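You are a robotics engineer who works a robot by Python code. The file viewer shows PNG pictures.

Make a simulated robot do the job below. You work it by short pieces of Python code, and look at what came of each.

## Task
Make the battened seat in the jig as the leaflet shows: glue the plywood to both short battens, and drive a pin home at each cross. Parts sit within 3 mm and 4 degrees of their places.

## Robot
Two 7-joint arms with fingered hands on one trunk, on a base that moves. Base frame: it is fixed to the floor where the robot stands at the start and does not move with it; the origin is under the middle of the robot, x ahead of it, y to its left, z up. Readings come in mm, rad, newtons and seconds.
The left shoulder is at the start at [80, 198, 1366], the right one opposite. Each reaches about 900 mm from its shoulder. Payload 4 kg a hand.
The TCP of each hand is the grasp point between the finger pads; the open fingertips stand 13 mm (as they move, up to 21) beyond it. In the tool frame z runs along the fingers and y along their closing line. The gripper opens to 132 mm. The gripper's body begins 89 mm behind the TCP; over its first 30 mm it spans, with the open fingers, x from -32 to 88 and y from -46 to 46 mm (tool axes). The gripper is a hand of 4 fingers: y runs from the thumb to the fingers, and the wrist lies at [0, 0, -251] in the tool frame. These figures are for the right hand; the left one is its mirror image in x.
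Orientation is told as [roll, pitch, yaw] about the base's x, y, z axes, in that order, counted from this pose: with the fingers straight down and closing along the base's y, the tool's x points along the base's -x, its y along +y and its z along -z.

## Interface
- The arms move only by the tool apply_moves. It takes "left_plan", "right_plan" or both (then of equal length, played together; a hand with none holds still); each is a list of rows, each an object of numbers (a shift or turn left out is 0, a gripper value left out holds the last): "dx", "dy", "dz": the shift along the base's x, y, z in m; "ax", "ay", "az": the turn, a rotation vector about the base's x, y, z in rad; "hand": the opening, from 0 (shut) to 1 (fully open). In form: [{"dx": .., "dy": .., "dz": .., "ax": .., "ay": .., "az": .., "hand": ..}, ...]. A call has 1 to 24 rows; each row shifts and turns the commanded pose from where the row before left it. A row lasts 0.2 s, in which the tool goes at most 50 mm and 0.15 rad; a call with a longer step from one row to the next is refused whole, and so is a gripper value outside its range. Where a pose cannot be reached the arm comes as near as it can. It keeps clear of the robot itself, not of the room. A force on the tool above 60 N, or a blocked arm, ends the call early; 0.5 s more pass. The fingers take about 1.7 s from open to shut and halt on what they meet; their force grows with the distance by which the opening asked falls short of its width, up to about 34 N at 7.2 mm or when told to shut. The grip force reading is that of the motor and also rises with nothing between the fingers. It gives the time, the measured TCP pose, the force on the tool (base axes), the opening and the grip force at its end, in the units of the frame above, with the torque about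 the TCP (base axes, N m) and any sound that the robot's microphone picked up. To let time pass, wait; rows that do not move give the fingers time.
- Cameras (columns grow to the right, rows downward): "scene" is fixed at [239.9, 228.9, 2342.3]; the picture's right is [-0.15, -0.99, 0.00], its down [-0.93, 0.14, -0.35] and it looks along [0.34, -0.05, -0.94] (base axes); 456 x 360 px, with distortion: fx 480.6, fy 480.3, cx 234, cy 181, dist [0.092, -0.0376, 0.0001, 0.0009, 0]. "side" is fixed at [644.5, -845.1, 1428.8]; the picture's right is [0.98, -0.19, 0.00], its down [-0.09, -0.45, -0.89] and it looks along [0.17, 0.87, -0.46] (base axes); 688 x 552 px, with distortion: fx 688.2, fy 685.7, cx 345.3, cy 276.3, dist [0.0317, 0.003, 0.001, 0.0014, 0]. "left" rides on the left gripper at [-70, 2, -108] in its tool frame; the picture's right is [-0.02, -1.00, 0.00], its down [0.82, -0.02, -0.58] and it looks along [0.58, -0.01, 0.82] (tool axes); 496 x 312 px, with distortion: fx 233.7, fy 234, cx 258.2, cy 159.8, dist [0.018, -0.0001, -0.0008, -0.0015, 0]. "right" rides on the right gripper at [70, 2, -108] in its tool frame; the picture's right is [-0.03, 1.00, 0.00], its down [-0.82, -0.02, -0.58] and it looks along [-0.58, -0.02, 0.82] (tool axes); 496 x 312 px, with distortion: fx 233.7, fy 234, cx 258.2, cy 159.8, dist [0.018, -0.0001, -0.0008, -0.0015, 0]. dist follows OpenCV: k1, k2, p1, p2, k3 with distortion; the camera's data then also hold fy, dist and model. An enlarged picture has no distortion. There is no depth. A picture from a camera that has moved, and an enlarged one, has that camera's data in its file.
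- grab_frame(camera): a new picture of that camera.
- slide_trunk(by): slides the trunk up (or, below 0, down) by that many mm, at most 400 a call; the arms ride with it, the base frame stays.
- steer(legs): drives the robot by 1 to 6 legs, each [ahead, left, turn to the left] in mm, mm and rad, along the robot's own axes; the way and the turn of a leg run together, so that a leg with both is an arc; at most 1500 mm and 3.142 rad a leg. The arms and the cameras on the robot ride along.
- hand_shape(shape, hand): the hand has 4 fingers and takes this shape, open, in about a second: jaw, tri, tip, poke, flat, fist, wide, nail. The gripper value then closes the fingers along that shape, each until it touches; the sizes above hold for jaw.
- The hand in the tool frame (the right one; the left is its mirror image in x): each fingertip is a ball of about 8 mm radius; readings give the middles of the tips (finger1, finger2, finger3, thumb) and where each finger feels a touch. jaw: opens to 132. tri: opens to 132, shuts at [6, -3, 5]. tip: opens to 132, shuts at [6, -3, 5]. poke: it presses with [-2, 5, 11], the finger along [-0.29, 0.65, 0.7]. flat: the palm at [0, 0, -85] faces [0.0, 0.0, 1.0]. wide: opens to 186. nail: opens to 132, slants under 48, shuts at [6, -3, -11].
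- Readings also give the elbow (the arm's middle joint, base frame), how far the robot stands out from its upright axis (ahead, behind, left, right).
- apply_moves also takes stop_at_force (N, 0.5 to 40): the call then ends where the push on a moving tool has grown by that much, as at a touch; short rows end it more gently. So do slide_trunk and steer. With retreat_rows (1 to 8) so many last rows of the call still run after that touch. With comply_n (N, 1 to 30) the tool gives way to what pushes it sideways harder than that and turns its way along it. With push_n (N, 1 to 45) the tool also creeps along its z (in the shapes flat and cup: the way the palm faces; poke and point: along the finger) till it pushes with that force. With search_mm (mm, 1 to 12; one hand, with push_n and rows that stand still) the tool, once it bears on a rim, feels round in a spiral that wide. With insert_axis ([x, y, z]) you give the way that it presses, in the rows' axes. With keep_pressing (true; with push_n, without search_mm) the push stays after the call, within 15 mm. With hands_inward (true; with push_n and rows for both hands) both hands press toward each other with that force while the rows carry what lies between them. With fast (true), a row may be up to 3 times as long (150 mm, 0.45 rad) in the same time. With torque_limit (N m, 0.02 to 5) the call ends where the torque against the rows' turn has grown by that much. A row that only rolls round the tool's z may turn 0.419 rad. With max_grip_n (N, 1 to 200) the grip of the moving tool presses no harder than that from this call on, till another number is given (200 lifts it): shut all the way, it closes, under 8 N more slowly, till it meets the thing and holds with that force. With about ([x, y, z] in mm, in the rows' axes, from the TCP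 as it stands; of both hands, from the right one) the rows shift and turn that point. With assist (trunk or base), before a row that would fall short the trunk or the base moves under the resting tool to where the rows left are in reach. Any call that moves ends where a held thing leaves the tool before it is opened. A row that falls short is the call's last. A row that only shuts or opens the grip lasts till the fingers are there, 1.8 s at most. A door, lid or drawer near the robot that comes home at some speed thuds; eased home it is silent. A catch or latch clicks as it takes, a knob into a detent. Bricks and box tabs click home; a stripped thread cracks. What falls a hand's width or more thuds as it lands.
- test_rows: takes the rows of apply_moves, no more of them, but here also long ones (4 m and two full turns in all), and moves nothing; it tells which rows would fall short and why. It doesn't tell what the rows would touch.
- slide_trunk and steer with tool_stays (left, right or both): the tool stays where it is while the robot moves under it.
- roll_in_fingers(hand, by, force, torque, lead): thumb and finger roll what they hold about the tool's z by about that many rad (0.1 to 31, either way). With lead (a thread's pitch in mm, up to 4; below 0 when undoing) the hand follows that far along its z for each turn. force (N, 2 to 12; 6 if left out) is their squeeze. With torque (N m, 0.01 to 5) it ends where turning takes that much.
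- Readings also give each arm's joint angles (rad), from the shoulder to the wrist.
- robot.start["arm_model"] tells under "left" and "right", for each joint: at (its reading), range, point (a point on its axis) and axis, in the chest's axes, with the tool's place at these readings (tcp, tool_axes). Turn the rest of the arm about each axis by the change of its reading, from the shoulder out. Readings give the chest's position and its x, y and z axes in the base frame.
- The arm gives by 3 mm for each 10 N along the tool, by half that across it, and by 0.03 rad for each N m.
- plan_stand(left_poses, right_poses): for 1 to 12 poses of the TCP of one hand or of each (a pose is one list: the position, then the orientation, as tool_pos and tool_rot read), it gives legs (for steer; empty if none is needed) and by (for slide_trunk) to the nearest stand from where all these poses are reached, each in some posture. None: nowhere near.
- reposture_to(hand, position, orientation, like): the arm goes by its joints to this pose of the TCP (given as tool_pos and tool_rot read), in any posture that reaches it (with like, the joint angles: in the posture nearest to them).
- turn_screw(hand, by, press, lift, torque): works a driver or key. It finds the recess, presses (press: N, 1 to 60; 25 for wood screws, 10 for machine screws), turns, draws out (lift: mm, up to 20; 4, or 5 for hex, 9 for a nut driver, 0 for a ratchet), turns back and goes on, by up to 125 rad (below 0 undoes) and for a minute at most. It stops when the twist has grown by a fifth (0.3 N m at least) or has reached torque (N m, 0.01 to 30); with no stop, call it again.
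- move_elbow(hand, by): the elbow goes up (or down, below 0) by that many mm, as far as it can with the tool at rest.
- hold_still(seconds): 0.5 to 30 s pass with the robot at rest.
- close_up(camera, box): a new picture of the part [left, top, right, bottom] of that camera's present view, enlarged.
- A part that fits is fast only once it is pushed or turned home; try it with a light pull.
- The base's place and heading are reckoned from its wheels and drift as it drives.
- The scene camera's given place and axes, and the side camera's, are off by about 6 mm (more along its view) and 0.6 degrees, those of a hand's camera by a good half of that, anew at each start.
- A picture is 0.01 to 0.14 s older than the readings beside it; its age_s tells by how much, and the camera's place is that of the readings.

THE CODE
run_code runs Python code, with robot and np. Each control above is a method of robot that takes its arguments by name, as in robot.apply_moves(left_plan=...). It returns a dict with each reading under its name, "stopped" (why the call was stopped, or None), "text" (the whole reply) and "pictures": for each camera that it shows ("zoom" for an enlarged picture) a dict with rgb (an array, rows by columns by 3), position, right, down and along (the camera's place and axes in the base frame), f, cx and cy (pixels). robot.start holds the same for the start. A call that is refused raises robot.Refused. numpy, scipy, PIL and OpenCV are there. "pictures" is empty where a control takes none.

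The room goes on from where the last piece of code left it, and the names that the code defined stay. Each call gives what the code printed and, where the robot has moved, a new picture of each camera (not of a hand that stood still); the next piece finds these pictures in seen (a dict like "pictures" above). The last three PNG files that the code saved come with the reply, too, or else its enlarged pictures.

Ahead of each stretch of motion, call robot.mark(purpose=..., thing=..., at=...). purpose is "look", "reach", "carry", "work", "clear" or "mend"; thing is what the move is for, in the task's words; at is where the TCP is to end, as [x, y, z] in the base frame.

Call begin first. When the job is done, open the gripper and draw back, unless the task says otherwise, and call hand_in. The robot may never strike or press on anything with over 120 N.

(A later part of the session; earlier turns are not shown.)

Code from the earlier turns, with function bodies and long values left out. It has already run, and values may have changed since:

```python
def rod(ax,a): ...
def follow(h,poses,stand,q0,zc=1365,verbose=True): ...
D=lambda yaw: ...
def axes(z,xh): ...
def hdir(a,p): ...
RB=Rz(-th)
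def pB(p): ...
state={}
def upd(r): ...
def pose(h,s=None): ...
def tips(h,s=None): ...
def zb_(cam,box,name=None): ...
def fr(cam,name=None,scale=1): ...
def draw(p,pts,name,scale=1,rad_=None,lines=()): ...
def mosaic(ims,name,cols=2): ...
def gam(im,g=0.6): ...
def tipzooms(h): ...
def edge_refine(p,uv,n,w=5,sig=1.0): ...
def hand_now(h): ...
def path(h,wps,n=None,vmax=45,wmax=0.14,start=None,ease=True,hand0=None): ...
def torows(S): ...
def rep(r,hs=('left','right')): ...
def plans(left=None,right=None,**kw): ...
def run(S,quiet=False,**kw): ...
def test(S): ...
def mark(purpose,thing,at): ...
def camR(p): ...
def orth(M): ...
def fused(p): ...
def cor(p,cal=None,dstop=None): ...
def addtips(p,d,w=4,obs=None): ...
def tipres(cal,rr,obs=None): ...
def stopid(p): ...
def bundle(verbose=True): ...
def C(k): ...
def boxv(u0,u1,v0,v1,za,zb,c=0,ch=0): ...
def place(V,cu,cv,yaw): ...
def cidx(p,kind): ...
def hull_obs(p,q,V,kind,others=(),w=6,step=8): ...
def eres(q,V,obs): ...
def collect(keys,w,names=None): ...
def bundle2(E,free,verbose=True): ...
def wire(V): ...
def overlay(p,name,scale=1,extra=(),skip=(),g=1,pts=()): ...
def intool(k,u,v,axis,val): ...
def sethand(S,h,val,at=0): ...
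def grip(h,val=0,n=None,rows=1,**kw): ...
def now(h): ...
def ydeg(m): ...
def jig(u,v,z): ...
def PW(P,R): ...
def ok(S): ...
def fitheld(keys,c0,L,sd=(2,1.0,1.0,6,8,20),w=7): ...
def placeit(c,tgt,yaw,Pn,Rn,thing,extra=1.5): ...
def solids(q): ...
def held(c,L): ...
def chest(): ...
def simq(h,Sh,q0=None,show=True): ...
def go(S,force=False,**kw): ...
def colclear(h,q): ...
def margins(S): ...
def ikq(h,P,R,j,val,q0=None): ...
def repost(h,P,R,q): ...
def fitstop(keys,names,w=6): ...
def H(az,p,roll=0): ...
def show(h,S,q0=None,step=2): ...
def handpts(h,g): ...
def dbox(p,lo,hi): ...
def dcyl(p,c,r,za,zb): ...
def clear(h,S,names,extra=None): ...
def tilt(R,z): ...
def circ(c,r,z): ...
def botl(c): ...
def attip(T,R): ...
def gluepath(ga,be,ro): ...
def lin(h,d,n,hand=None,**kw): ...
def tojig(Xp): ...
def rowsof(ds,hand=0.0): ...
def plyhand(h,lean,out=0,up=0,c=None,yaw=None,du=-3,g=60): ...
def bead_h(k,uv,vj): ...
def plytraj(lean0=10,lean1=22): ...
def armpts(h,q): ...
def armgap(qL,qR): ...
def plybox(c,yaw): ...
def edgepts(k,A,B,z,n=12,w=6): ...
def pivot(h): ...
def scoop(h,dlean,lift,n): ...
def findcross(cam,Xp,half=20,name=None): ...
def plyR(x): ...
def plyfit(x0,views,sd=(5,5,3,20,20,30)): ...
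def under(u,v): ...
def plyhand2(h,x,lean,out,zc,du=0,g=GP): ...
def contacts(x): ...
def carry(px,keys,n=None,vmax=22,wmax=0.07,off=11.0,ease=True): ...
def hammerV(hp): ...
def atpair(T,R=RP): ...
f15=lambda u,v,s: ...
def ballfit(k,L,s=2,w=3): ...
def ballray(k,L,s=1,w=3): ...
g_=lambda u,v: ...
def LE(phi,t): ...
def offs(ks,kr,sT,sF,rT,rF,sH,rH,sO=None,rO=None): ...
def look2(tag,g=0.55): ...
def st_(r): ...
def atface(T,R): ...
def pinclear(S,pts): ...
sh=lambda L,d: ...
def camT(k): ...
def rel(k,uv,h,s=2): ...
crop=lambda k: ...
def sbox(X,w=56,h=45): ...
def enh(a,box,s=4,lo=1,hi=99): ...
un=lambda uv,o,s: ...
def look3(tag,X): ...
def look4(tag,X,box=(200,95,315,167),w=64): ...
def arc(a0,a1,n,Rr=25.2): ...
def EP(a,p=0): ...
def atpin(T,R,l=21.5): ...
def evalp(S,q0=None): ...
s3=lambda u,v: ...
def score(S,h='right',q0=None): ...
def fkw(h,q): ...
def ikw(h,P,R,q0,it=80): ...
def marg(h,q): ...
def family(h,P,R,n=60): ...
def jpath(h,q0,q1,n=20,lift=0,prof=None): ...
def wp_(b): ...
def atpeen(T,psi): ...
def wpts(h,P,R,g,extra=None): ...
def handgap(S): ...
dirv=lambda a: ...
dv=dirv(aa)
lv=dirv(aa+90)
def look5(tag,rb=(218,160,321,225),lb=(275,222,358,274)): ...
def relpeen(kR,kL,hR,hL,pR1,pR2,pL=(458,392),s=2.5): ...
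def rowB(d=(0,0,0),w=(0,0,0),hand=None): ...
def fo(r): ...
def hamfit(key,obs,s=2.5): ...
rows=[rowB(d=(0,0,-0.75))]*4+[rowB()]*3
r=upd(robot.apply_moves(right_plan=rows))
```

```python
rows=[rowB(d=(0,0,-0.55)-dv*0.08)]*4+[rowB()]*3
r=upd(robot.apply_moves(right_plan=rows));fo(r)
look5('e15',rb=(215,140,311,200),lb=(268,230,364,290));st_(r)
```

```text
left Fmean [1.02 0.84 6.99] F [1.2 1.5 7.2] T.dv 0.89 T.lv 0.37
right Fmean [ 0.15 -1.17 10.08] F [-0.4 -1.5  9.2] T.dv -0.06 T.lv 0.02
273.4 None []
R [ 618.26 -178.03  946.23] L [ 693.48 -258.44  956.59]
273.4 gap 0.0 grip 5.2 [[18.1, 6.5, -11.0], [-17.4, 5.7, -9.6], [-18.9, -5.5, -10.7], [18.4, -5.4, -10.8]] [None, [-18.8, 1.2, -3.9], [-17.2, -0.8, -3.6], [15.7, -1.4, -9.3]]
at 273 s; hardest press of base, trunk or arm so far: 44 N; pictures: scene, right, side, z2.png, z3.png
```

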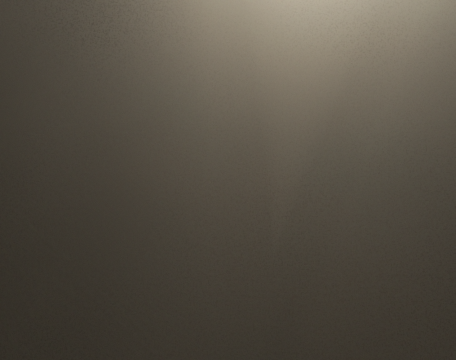

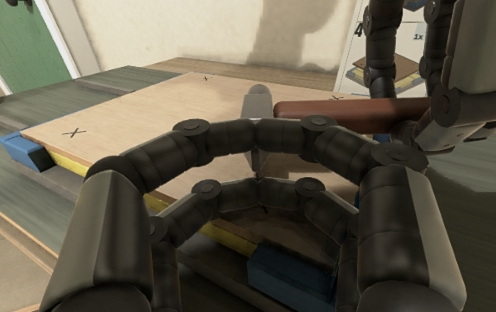

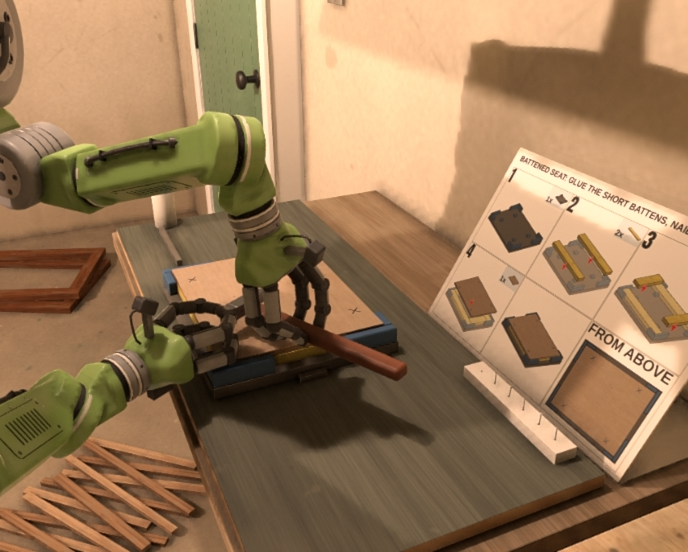

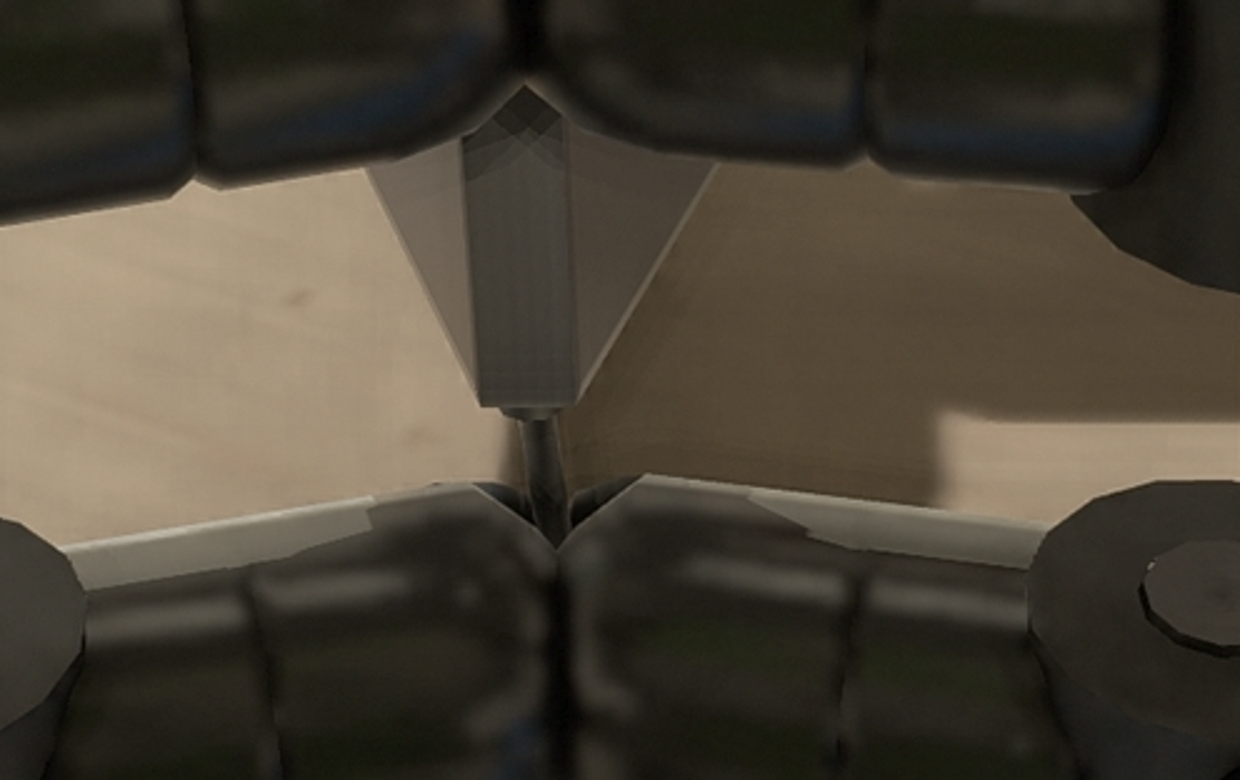

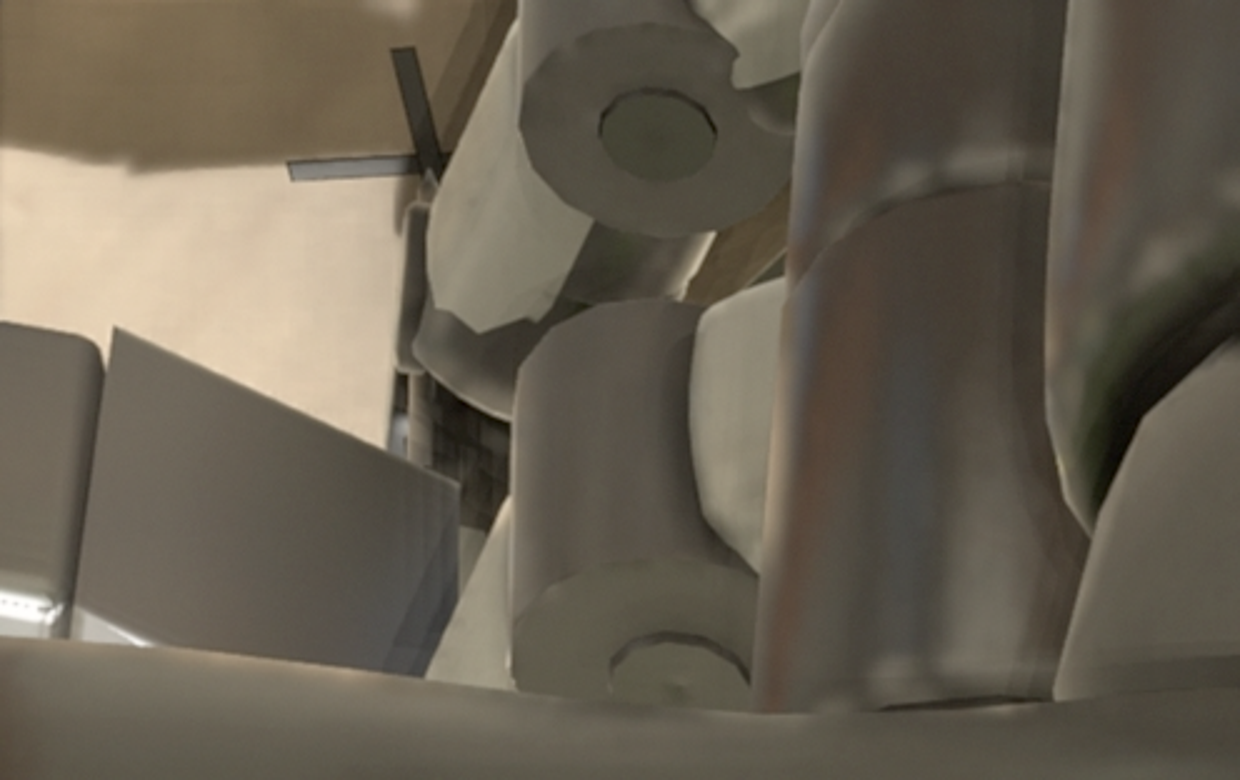

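```python
rowsR=[rowB(d=(0,0,-1.0)-lv*0.25)]*4+[rowB()]*3
rowsL=[rowB(d=-lv*0.2)]*4+[rowB()]*3
r=upd(robot.apply_moves(right_plan=rowsR,left_plan=rowsL));fo(r)
look5('e16',rb=(215,140,311,200),lb=(268,230,364,290));st_(r)
```

```text
left Fmean [ 2.83 -0.5   7.55] F [3.2 0.1 7.2] T.dv 0.86 T.lv 0.33
right Fmean [-3.06  0.17 17.79] F [-3.3  0.2 17.4] T.dv -0.04 T.lv 0.02
274.9 None []
R [ 619.36 -178.37  945.87] L [ 694.43 -261.04  957.74]
274.9 gap 0.0 grip 5.1 [[18.1, 6.5, -11.0], [-17.4, 5.7, -9.6], [-18.9, -5.5, -10.7], [18.4, -5.4, -10.8]] [[14.3, 0.5, -6.8], [-19.2, 0.0, -3.7], [-17.9, -0.6, -4.8], [14.8, -1.7, -8.7]]
at 275 s; hardest press of base, trunk or arm so far: 44 N; pictures: scene, right, side, z2.png, z3.png
```

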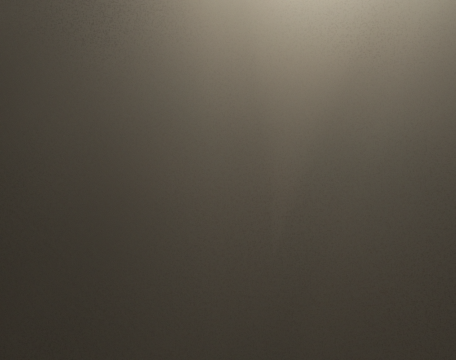

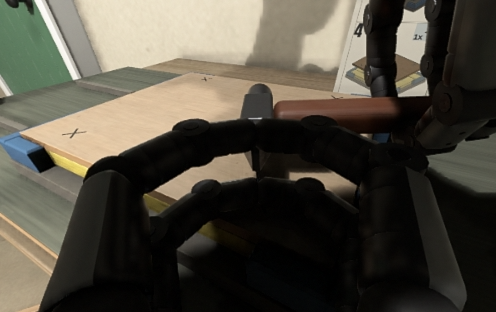

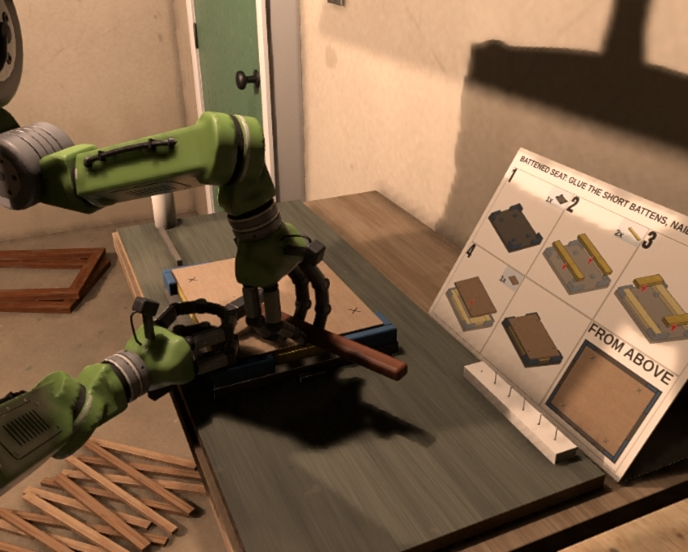

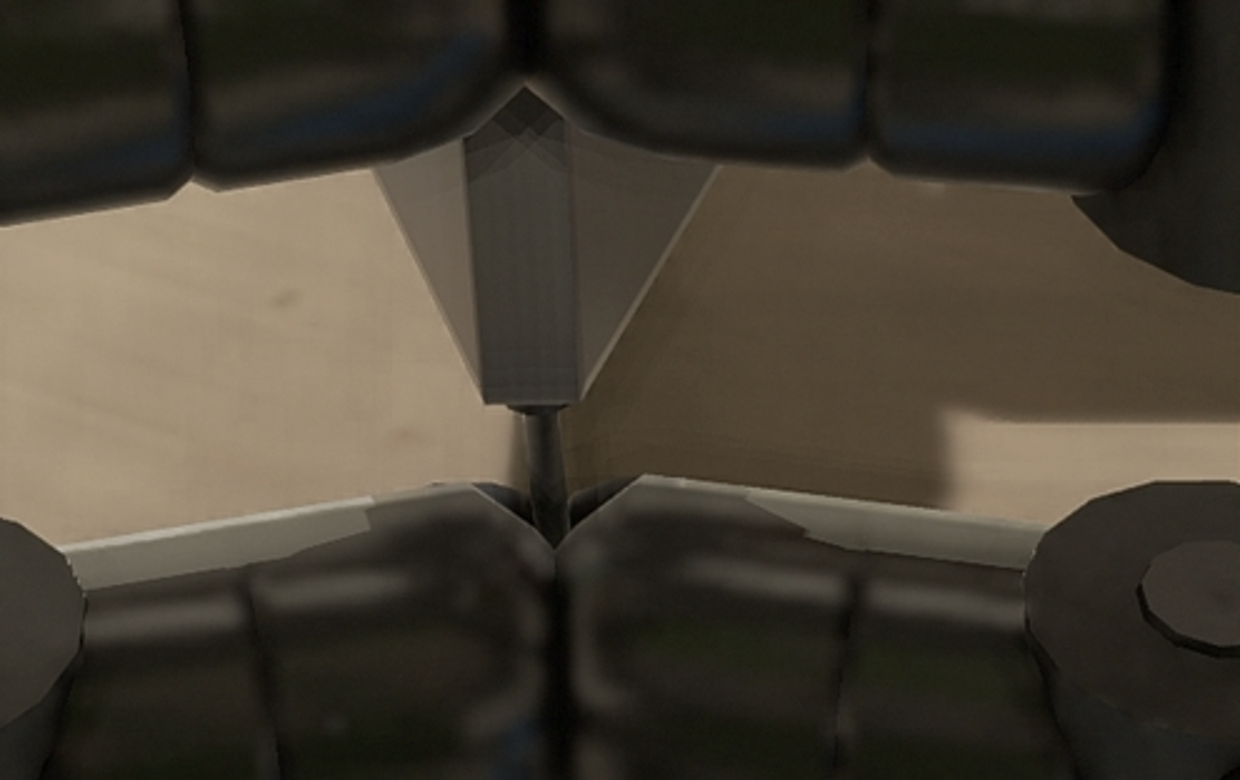

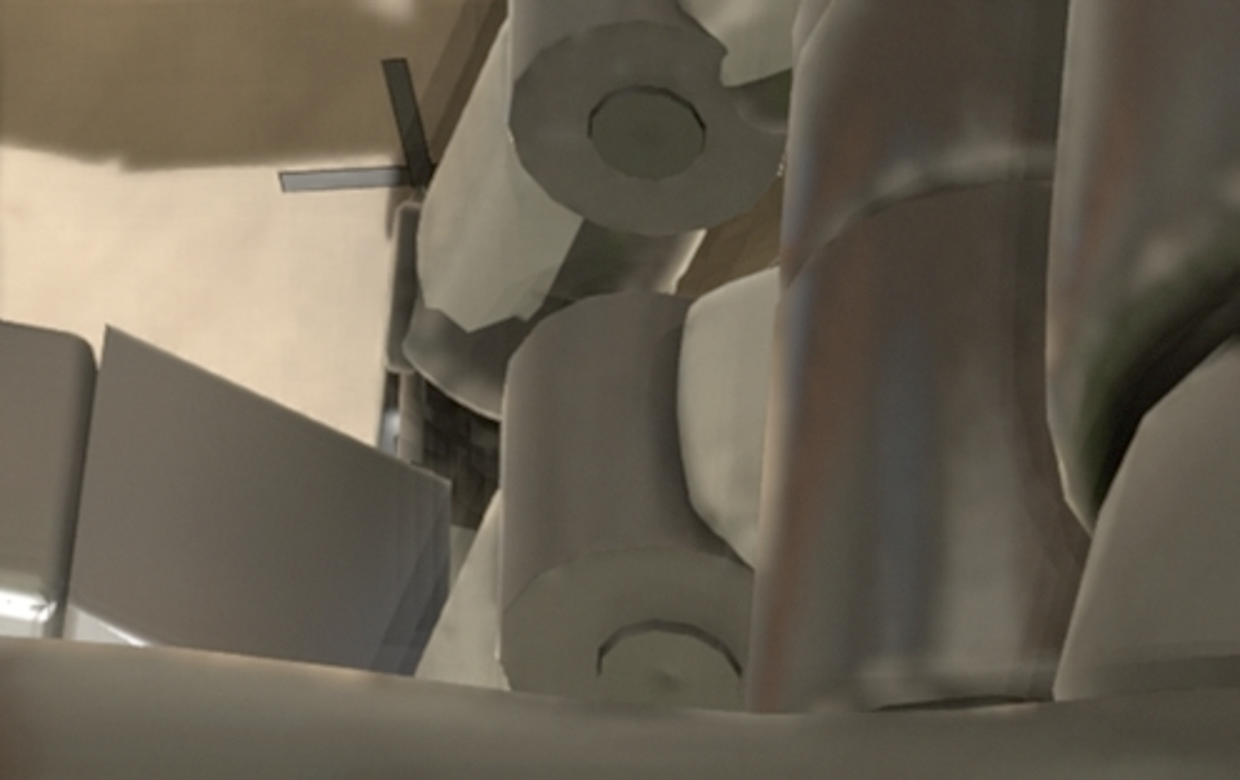

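```python
rowsR=[rowB(d=(0,0,-1.2)-dv*0.1-lv*0.05)]*5+[rowB()]*3
r=upd(robot.apply_moves(right_plan=rowsR));fo(r)
look5('e17',rb=(215,140,311,200),lb=(268,230,364,290));st_(r)
```

```text
left Fmean [2.55 1.15 5.64] F [2.7 0.7 6.1] T.dv 0.73 T.lv 0.32
right Fmean [-2.57 -1.66 28.54] F [-2.6 -1.8 28.2] T.dv -0.05 T.lv 0.06
276.6 None []
R [ 619.11 -177.39  944.98] L [ 692.64 -260.44  956.15]
276.6 gap 0.0 grip 5.2 [[18.1, 6.5, -11.0], [-17.4, 5.7, -9.6], [-18.9, -5.5, -10.7], [18.4, -5.4, -10.8]] [[14.8, 1.6, -4.8], [-20.1, 1.3, -4.7], [-16.2, -0.1, -4.1], [15.2, -3.3, -9.3]]
at 277 s; hardest press of base, trunk or arm so far: 44 N; pictures: scene, side, z2.png, z3.png
```

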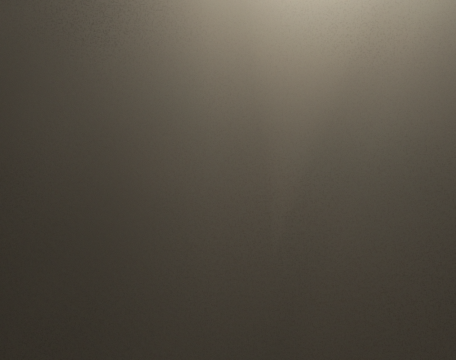

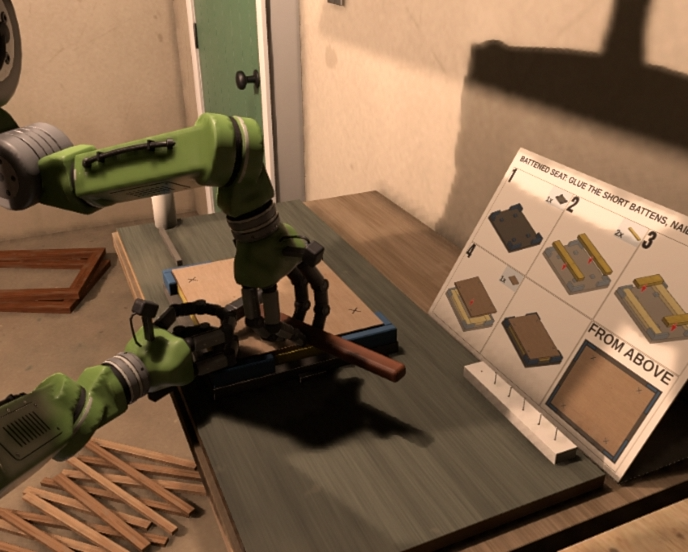

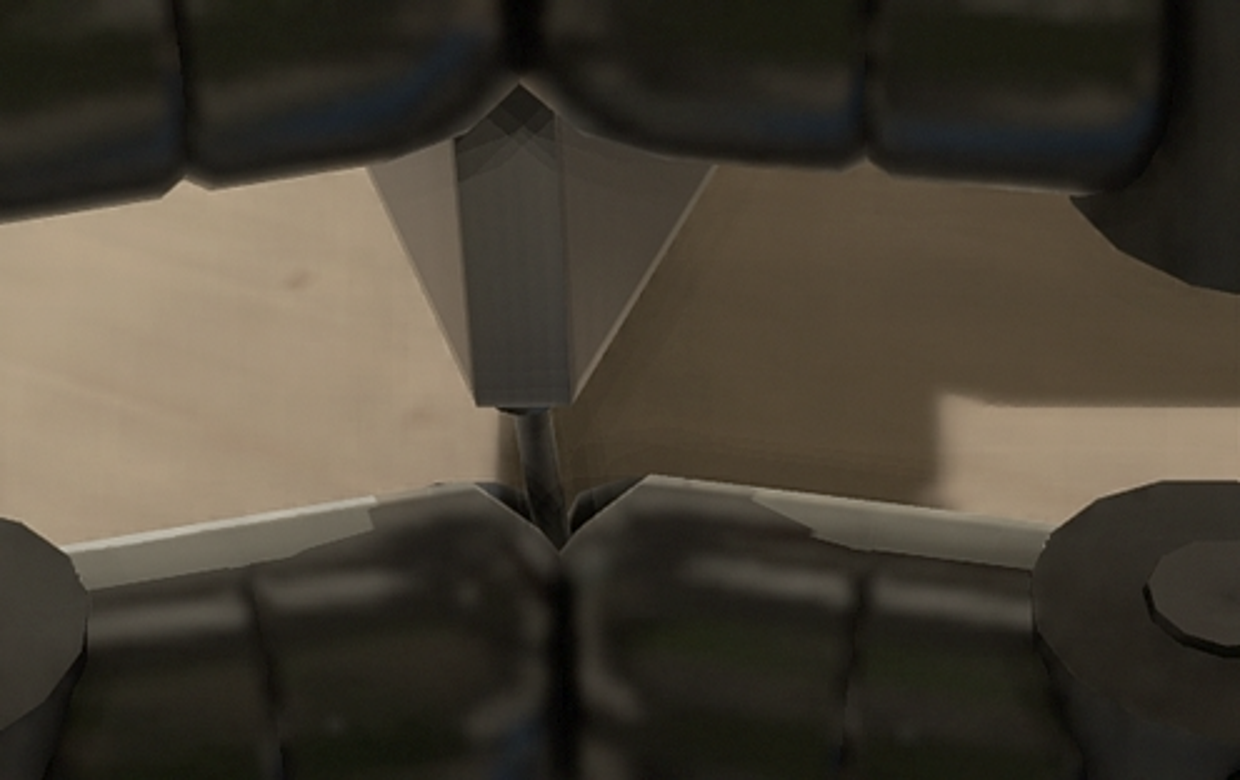

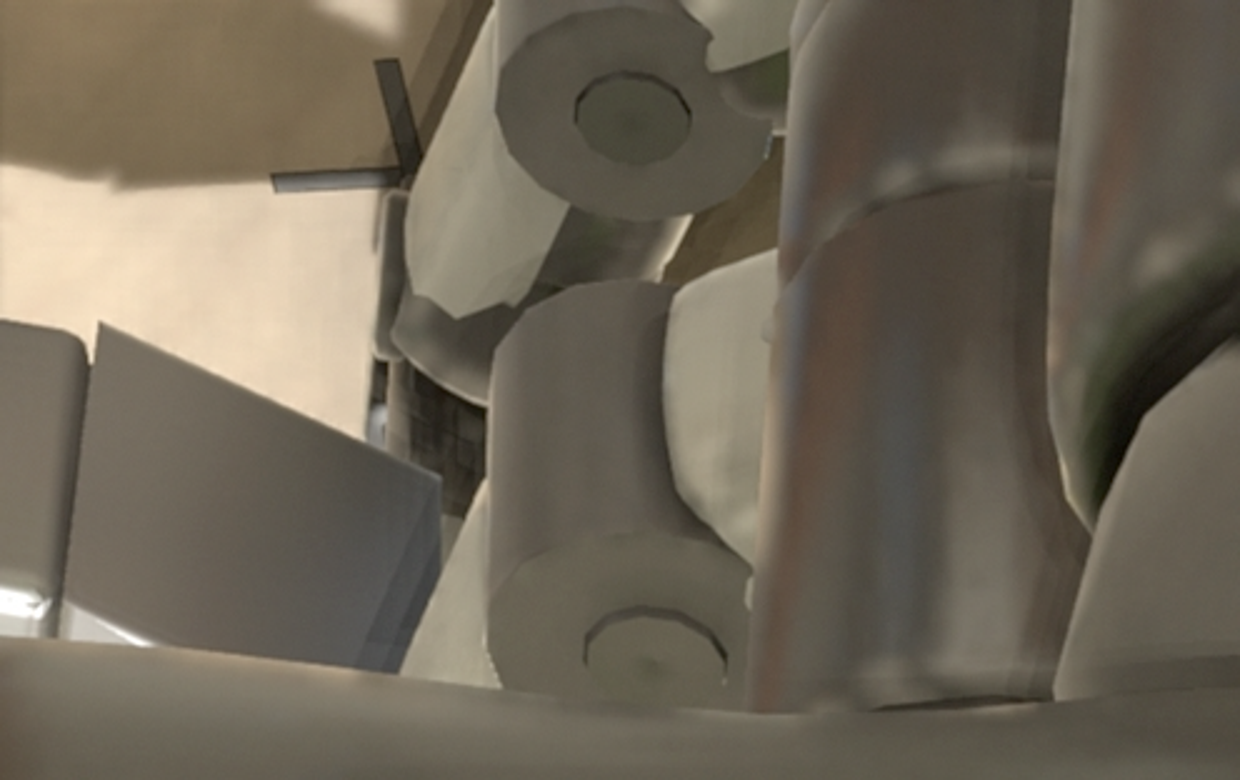

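```python
rowsR=[rowB(d=(0,0,-0.6)-lv*0.45)]*5+[rowB()]*3
rowsL=[rowB(d=-lv*0.35)]*5+[rowB()]*3
r=upd(robot.apply_moves(right_plan=rowsR,left_plan=rowsL));fo(r)
look5('e18',rb=(215,140,311,200),lb=(268,230,364,290));st_(r)
```

```text
left Fmean [3.42 0.07 4.72] F [5.  0.2 5.5] T.dv 0.65 T.lv 0.25
right Fmean [-5.6   0.82 34.21] F [-5.5  1.1 33.8] T.dv -0.01 T.lv 0.12
278.3 None []
R [ 619.13 -178.33  944.14] L [ 693.56 -260.5   955.96]
278.3 gap 0.0 grip 5.0 [[18.1, 6.5, -11.0], [-17.4, 5.7, -9.6], [-17.6, -6.7, -9.1], [19.8, -6.4, -12.5]] [[15.1, 2.0, -4.5], [-18.2, 0.0, -4.1], [-16.1, 0.2, -3.8], [15.1, -2.6, -9.2]]
at 280 s; hardest press of base, trunk or arm so far: 44 N; pictures: scene, right, side, z2.png, z3.png
```

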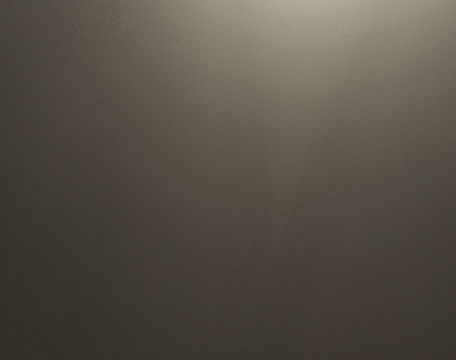

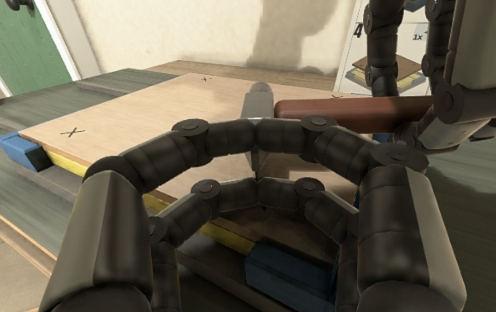

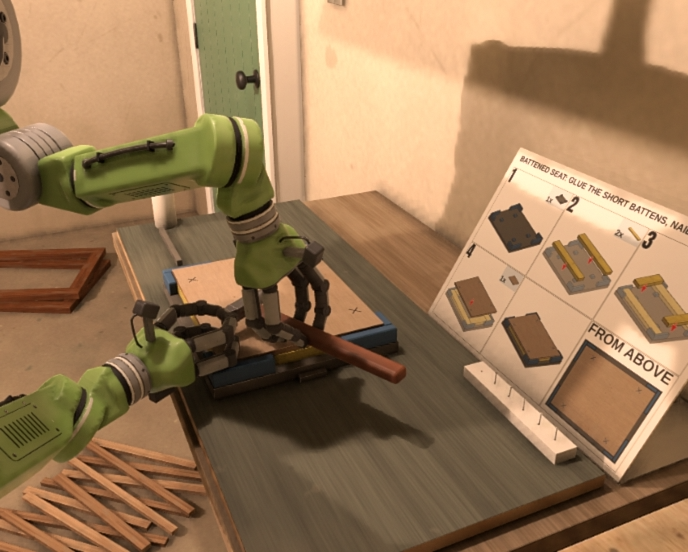

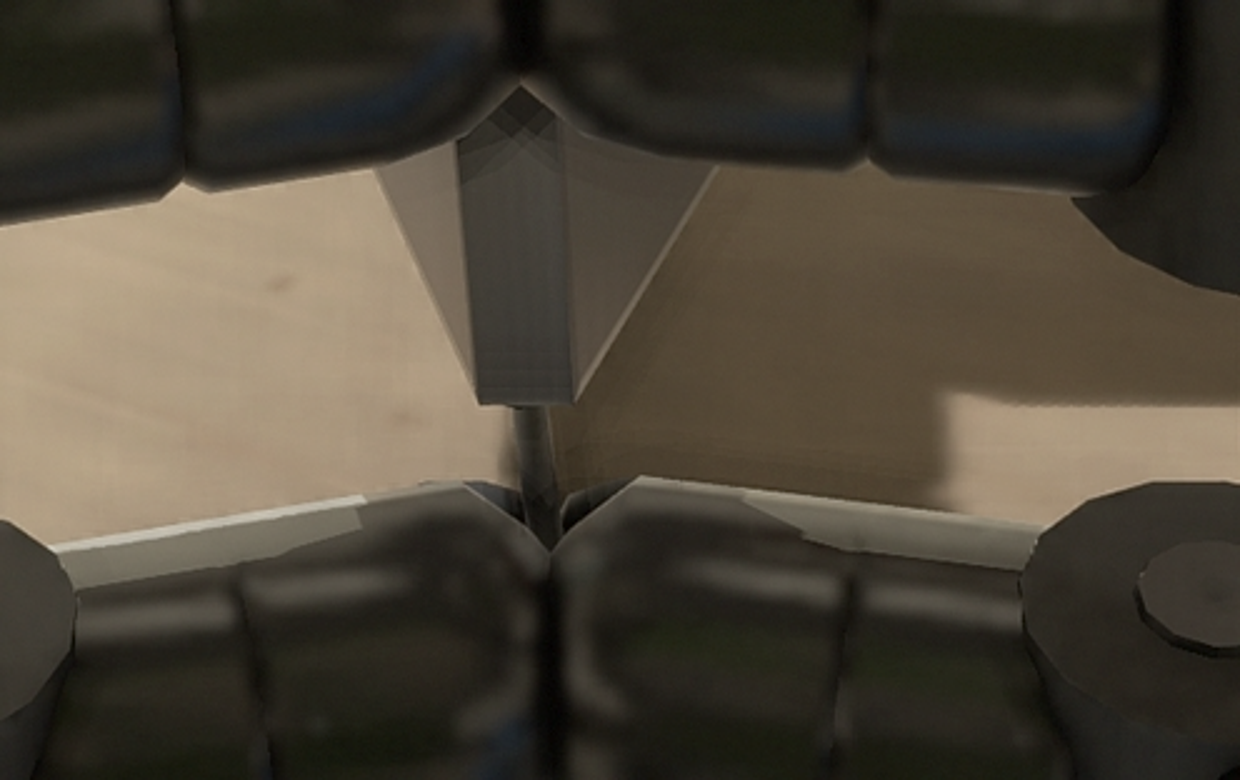

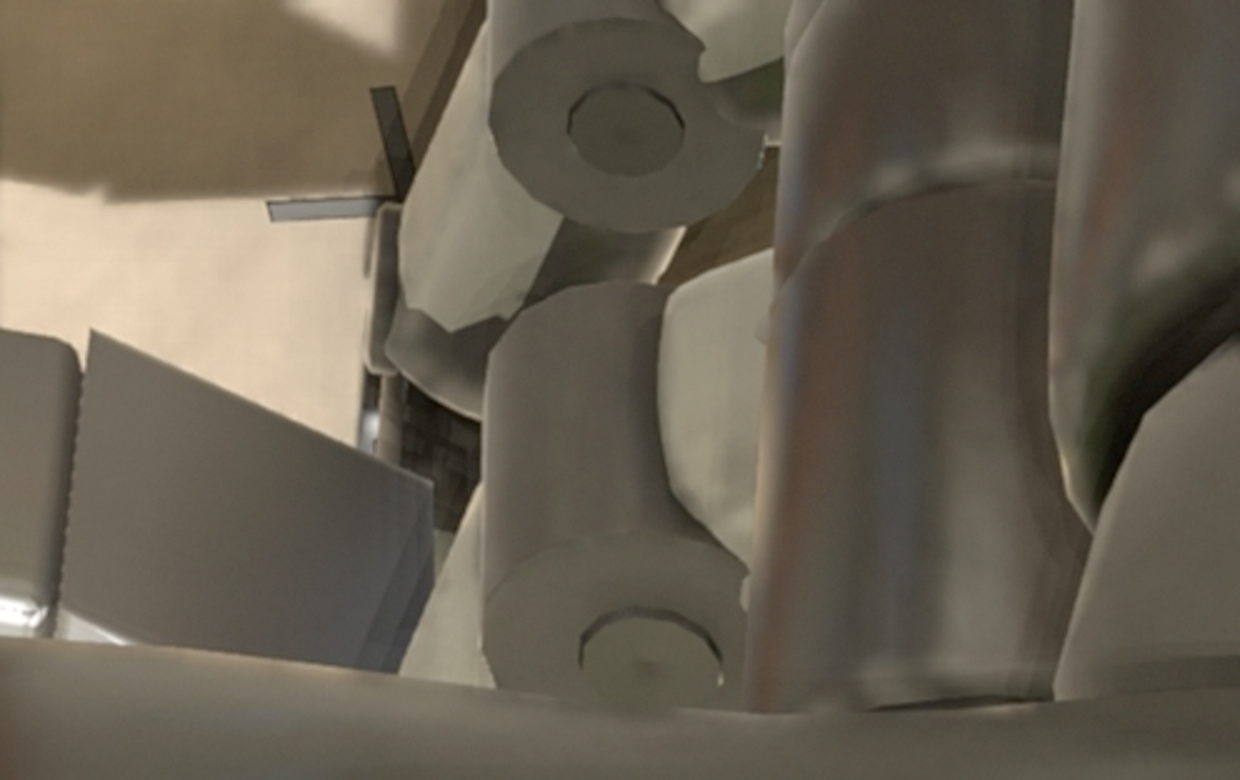

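```python
rowsR=[rowB(d=(0,0,-1.0)-lv*0.1-dv*0.25)]*5+[rowB()]*3
rowsL=[rowB(d=(0,0,-0.45)-dv*0.1)]*5+[rowB()]*3
r=upd(robot.apply_moves(right_plan=rowsR,left_plan=rowsL));fo(r)
look5('e19',rb=(215,140,311,200),lb=(268,230,364,290));st_(r)
```

```text
left Fmean [3.98 0.99 3.79] F [5.2 0.8 3. ] T.dv 0.51 T.lv 0.27
right Fmean [-6.03 -0.43 42.9 ] F [-6.1 -1.7 43.4] T.dv -0.10 T.lv 0.06
281.5 None []
R [ 619.58 -177.59  942.62] L [ 692.68 -262.46  953.67]
281.5 gap 0.0 grip 4.8 [[18.1, 6.5, -11.0], [-17.4, 5.7, -9.6], [-17.6, -6.7, -9.1], [19.8, -6.4, -12.5]] [[13.3, 1.7, -5.0], [-19.7, 0.2, -4.0], [-16.5, 0.2, -4.2], [14.8, -2.0, -8.2]]
at 282 s; hardest press of base, trunk or arm so far: 44 N; pictures: scene, side, z2.png, z3.png
```

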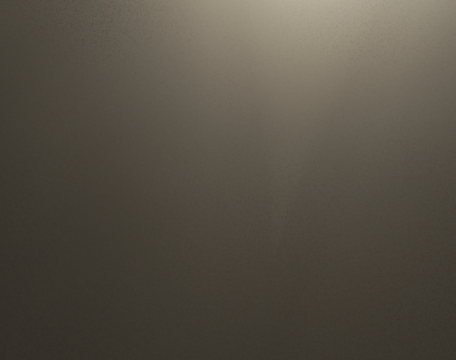

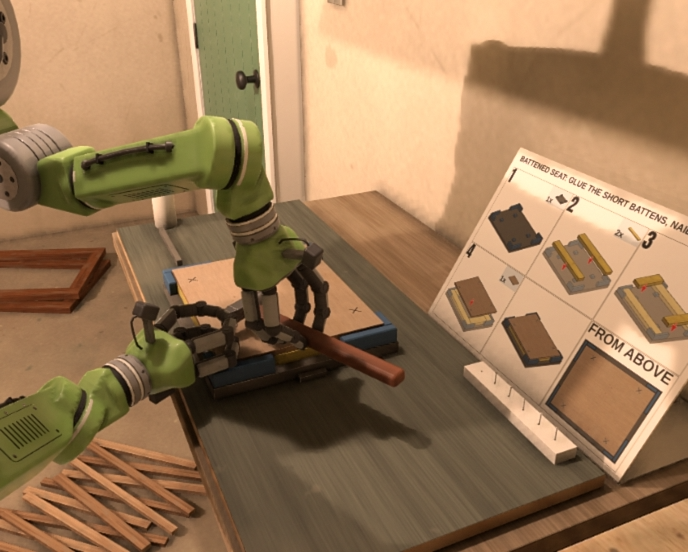

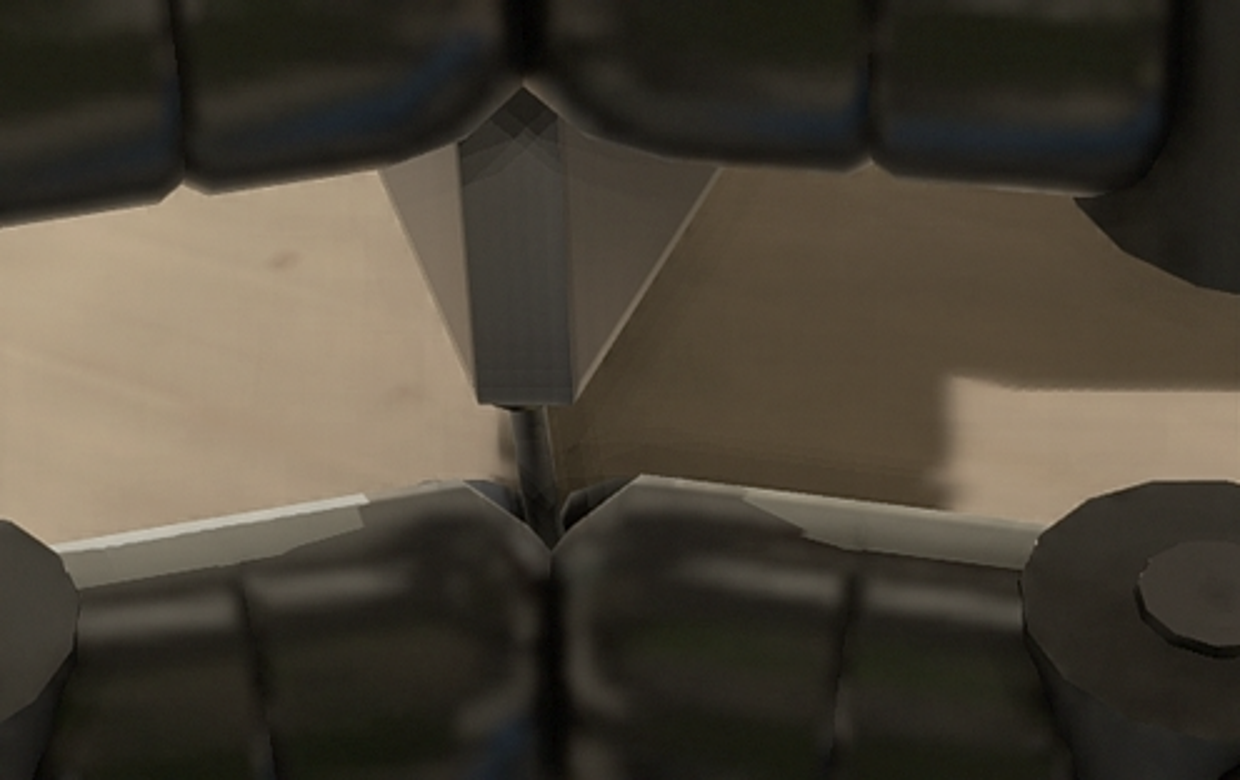

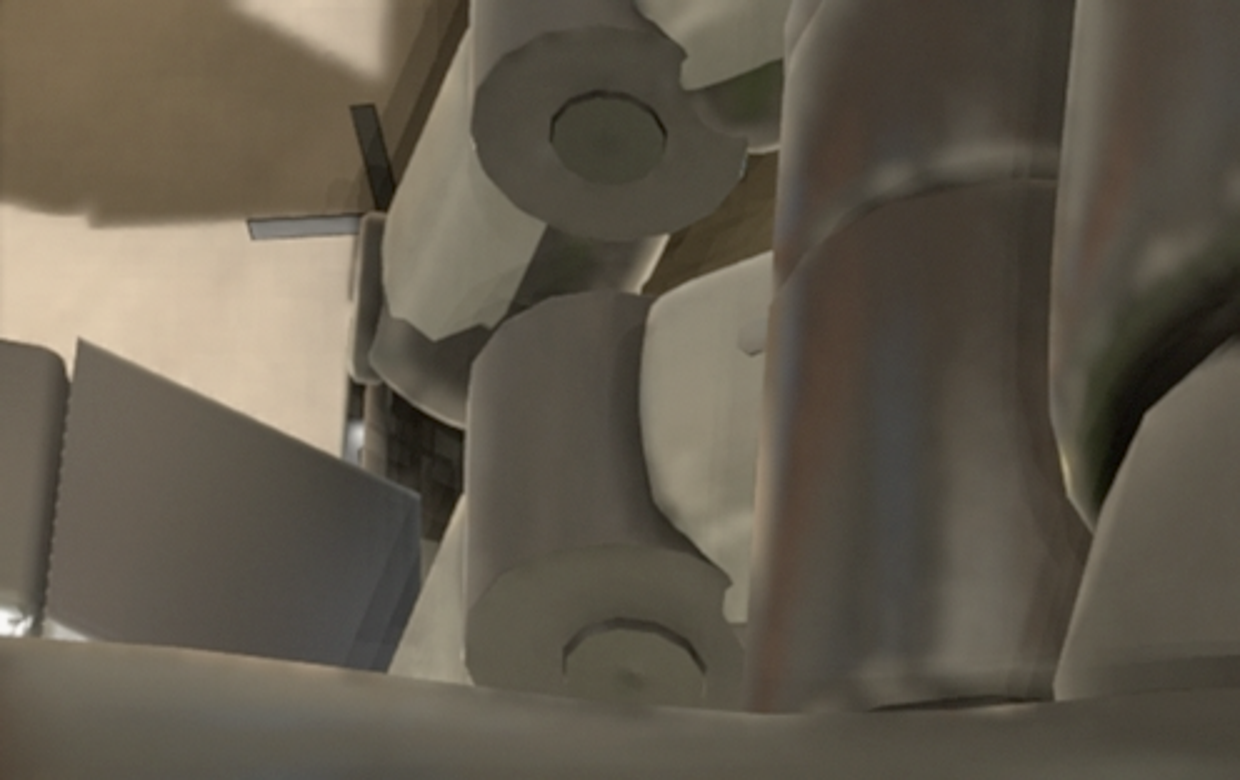

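```python
w=np.array([0.1,0.17,0.2,0.2,0.17,0.11,0.05])
dR=np.array([0,0,17.5])+lv*3.8+dv*2.0;dL=lv*1.3+dv*1.5;wL=dv*0.10+lv*0.06
mark('clear','take the load off pin 1',pose('right')[0])
r=upd(robot.apply_moves(right_plan=[rowB(dR*x) for x in w]+[rowB()]*2,left_plan=[rowB(dL*x,wL*x) for x in w]+[rowB()]*2));fo(r)
look5('e20',rb=(215,140,311,200),lb=(268,222,364,282));st_(r)
```

```text
left Fmean [ 3.44 -0.22  0.4 ] F [2.3 0.1 0.7] T.dv 0.08 T.lv 0.17
right Fmean [-1.78  1.04  2.3 ] F [-1.2  1.7  2.2] T.dv 0.03 T.lv -0.13
283.9 None []
R [ 619.48 -178.25  943.35] L [ 695.97 -260.17  951.16]
283.9 gap 0.0 grip 4.8 [[18.1, 6.5, -11.0], [-17.3, 5.0, -10.4], [-17.6, -6.7, -9.1], [19.8, -6.4, -12.5]] [None, [-19.6, -0.4, -2.7], [-17.4, -0.4, -3.9], [14.9, -2.0, -9.5]]
at 284 s; hardest press of base, trunk or arm so far: 44 N; pictures: scene, right, left, side, z2.png, z3.png
```

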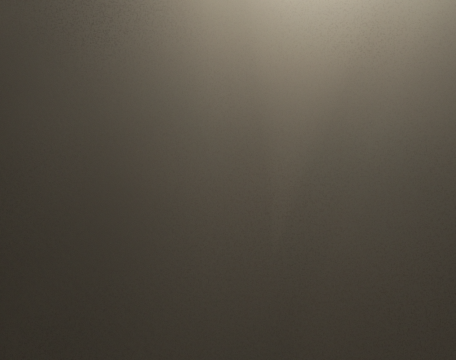

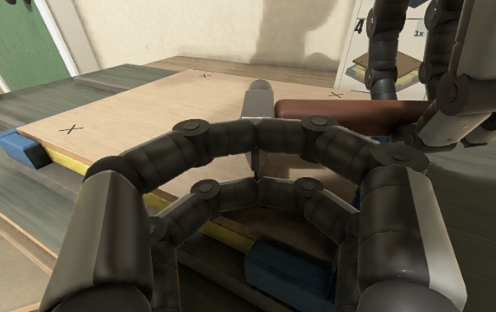

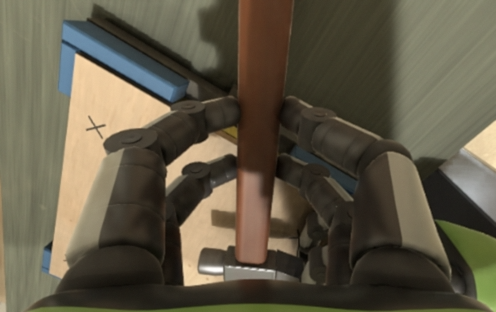

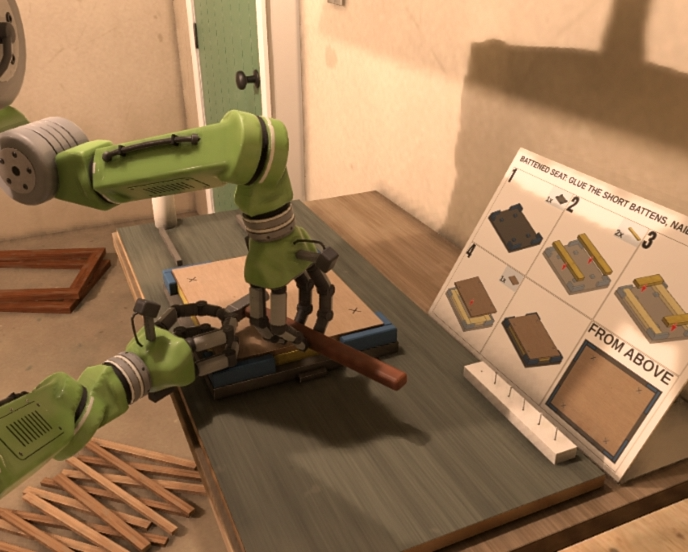

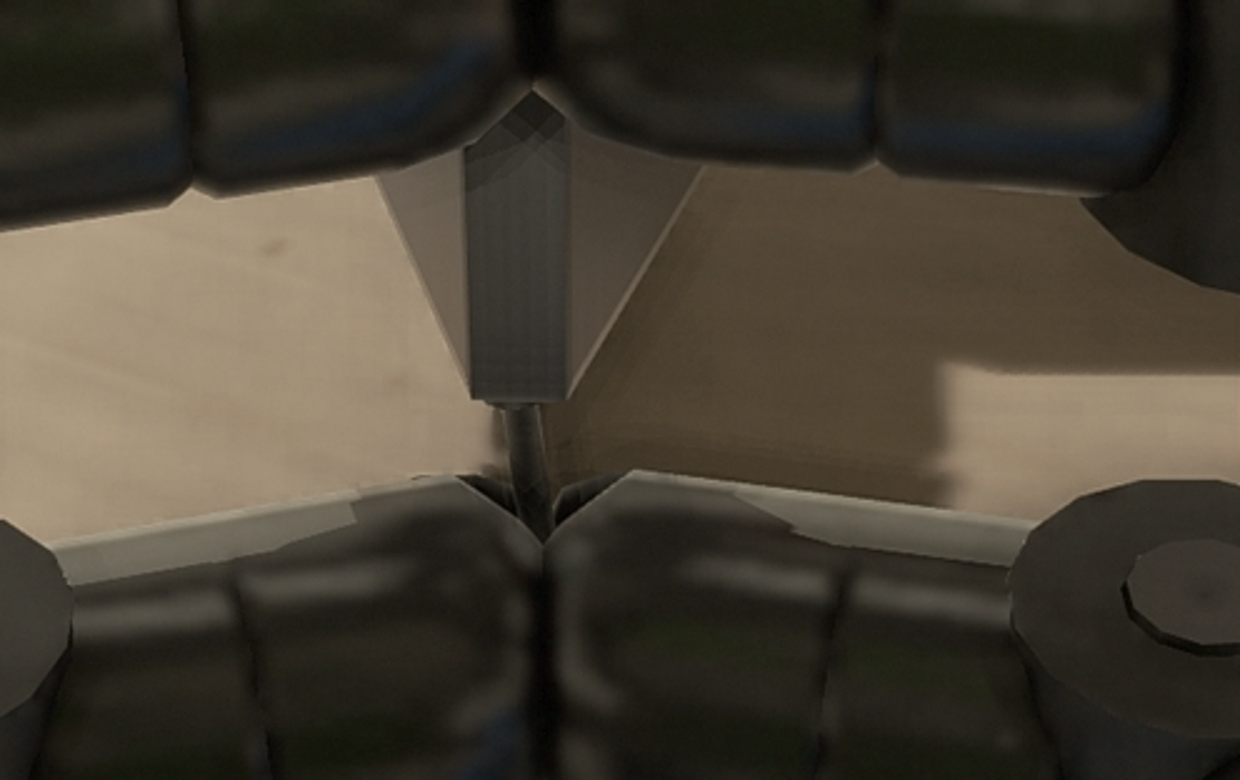

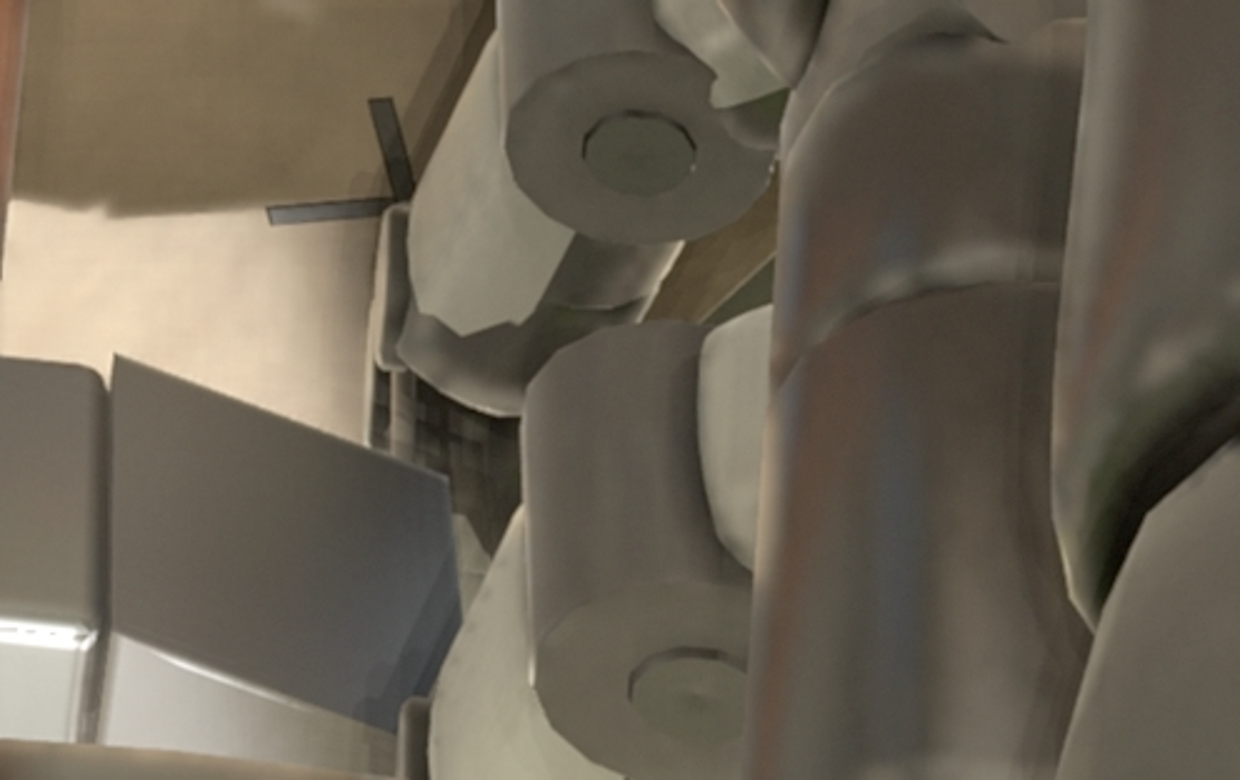

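```python
L=[rowB(dv*1.2+(0,0,1.8)),rowB(dv*1.5+(0,0,2.2)),rowB(dv*2+(0,0,1.2)),rowB(dv*3.5),rowB(dv*4),rowB(dv*2),rowB(),rowB()]
Rr=[rowB((0,0,0.9)+lv*0.15),rowB((0,0,0.9)+lv*0.15),rowB((0,0,0.6)),rowB(),rowB((0,0,0.7)),rowB((0,0,0.7)),rowB(),rowB()]
mark('clear','hammer peen off pin 1, light pull on the pin',pose('left')[0]+dv*14+(0,0,5))
r=upd(robot.apply_moves(right_plan=Rr,left_plan=L));fo(r)
look5('e21',rb=(215,140,311,200),lb=(268,215,364,275));st_(r)
```

```text
left Fmean [ 0.39 -0.38 -2.68] F [ 0.6  0.9 -2. ] T.dv -0.17 T.lv -0.01
right Fmean [-0.27 -0.04 -2.09] F [-0.7  0.8 -2.2] T.dv 0.00 T.lv 0.00
285.6 None []
R [ 619.71 -178.69  946.18] L [ 708.31 -253.65  954.32]
285.6 gap 0.0 grip 5.0 [[18.1, 6.5, -11.0], [-17.3, 5.0, -10.4], [-17.6, -6.7, -9.1], [18.3, -4.8, -10.8]] [None, [-20.3, 0.2, -3.0], [-17.3, -1.1, -3.5], None]
at 286 s; hardest press of base, trunk or arm so far: 44 N; pictures: scene, right, left, side, z2.png, z3.png
```

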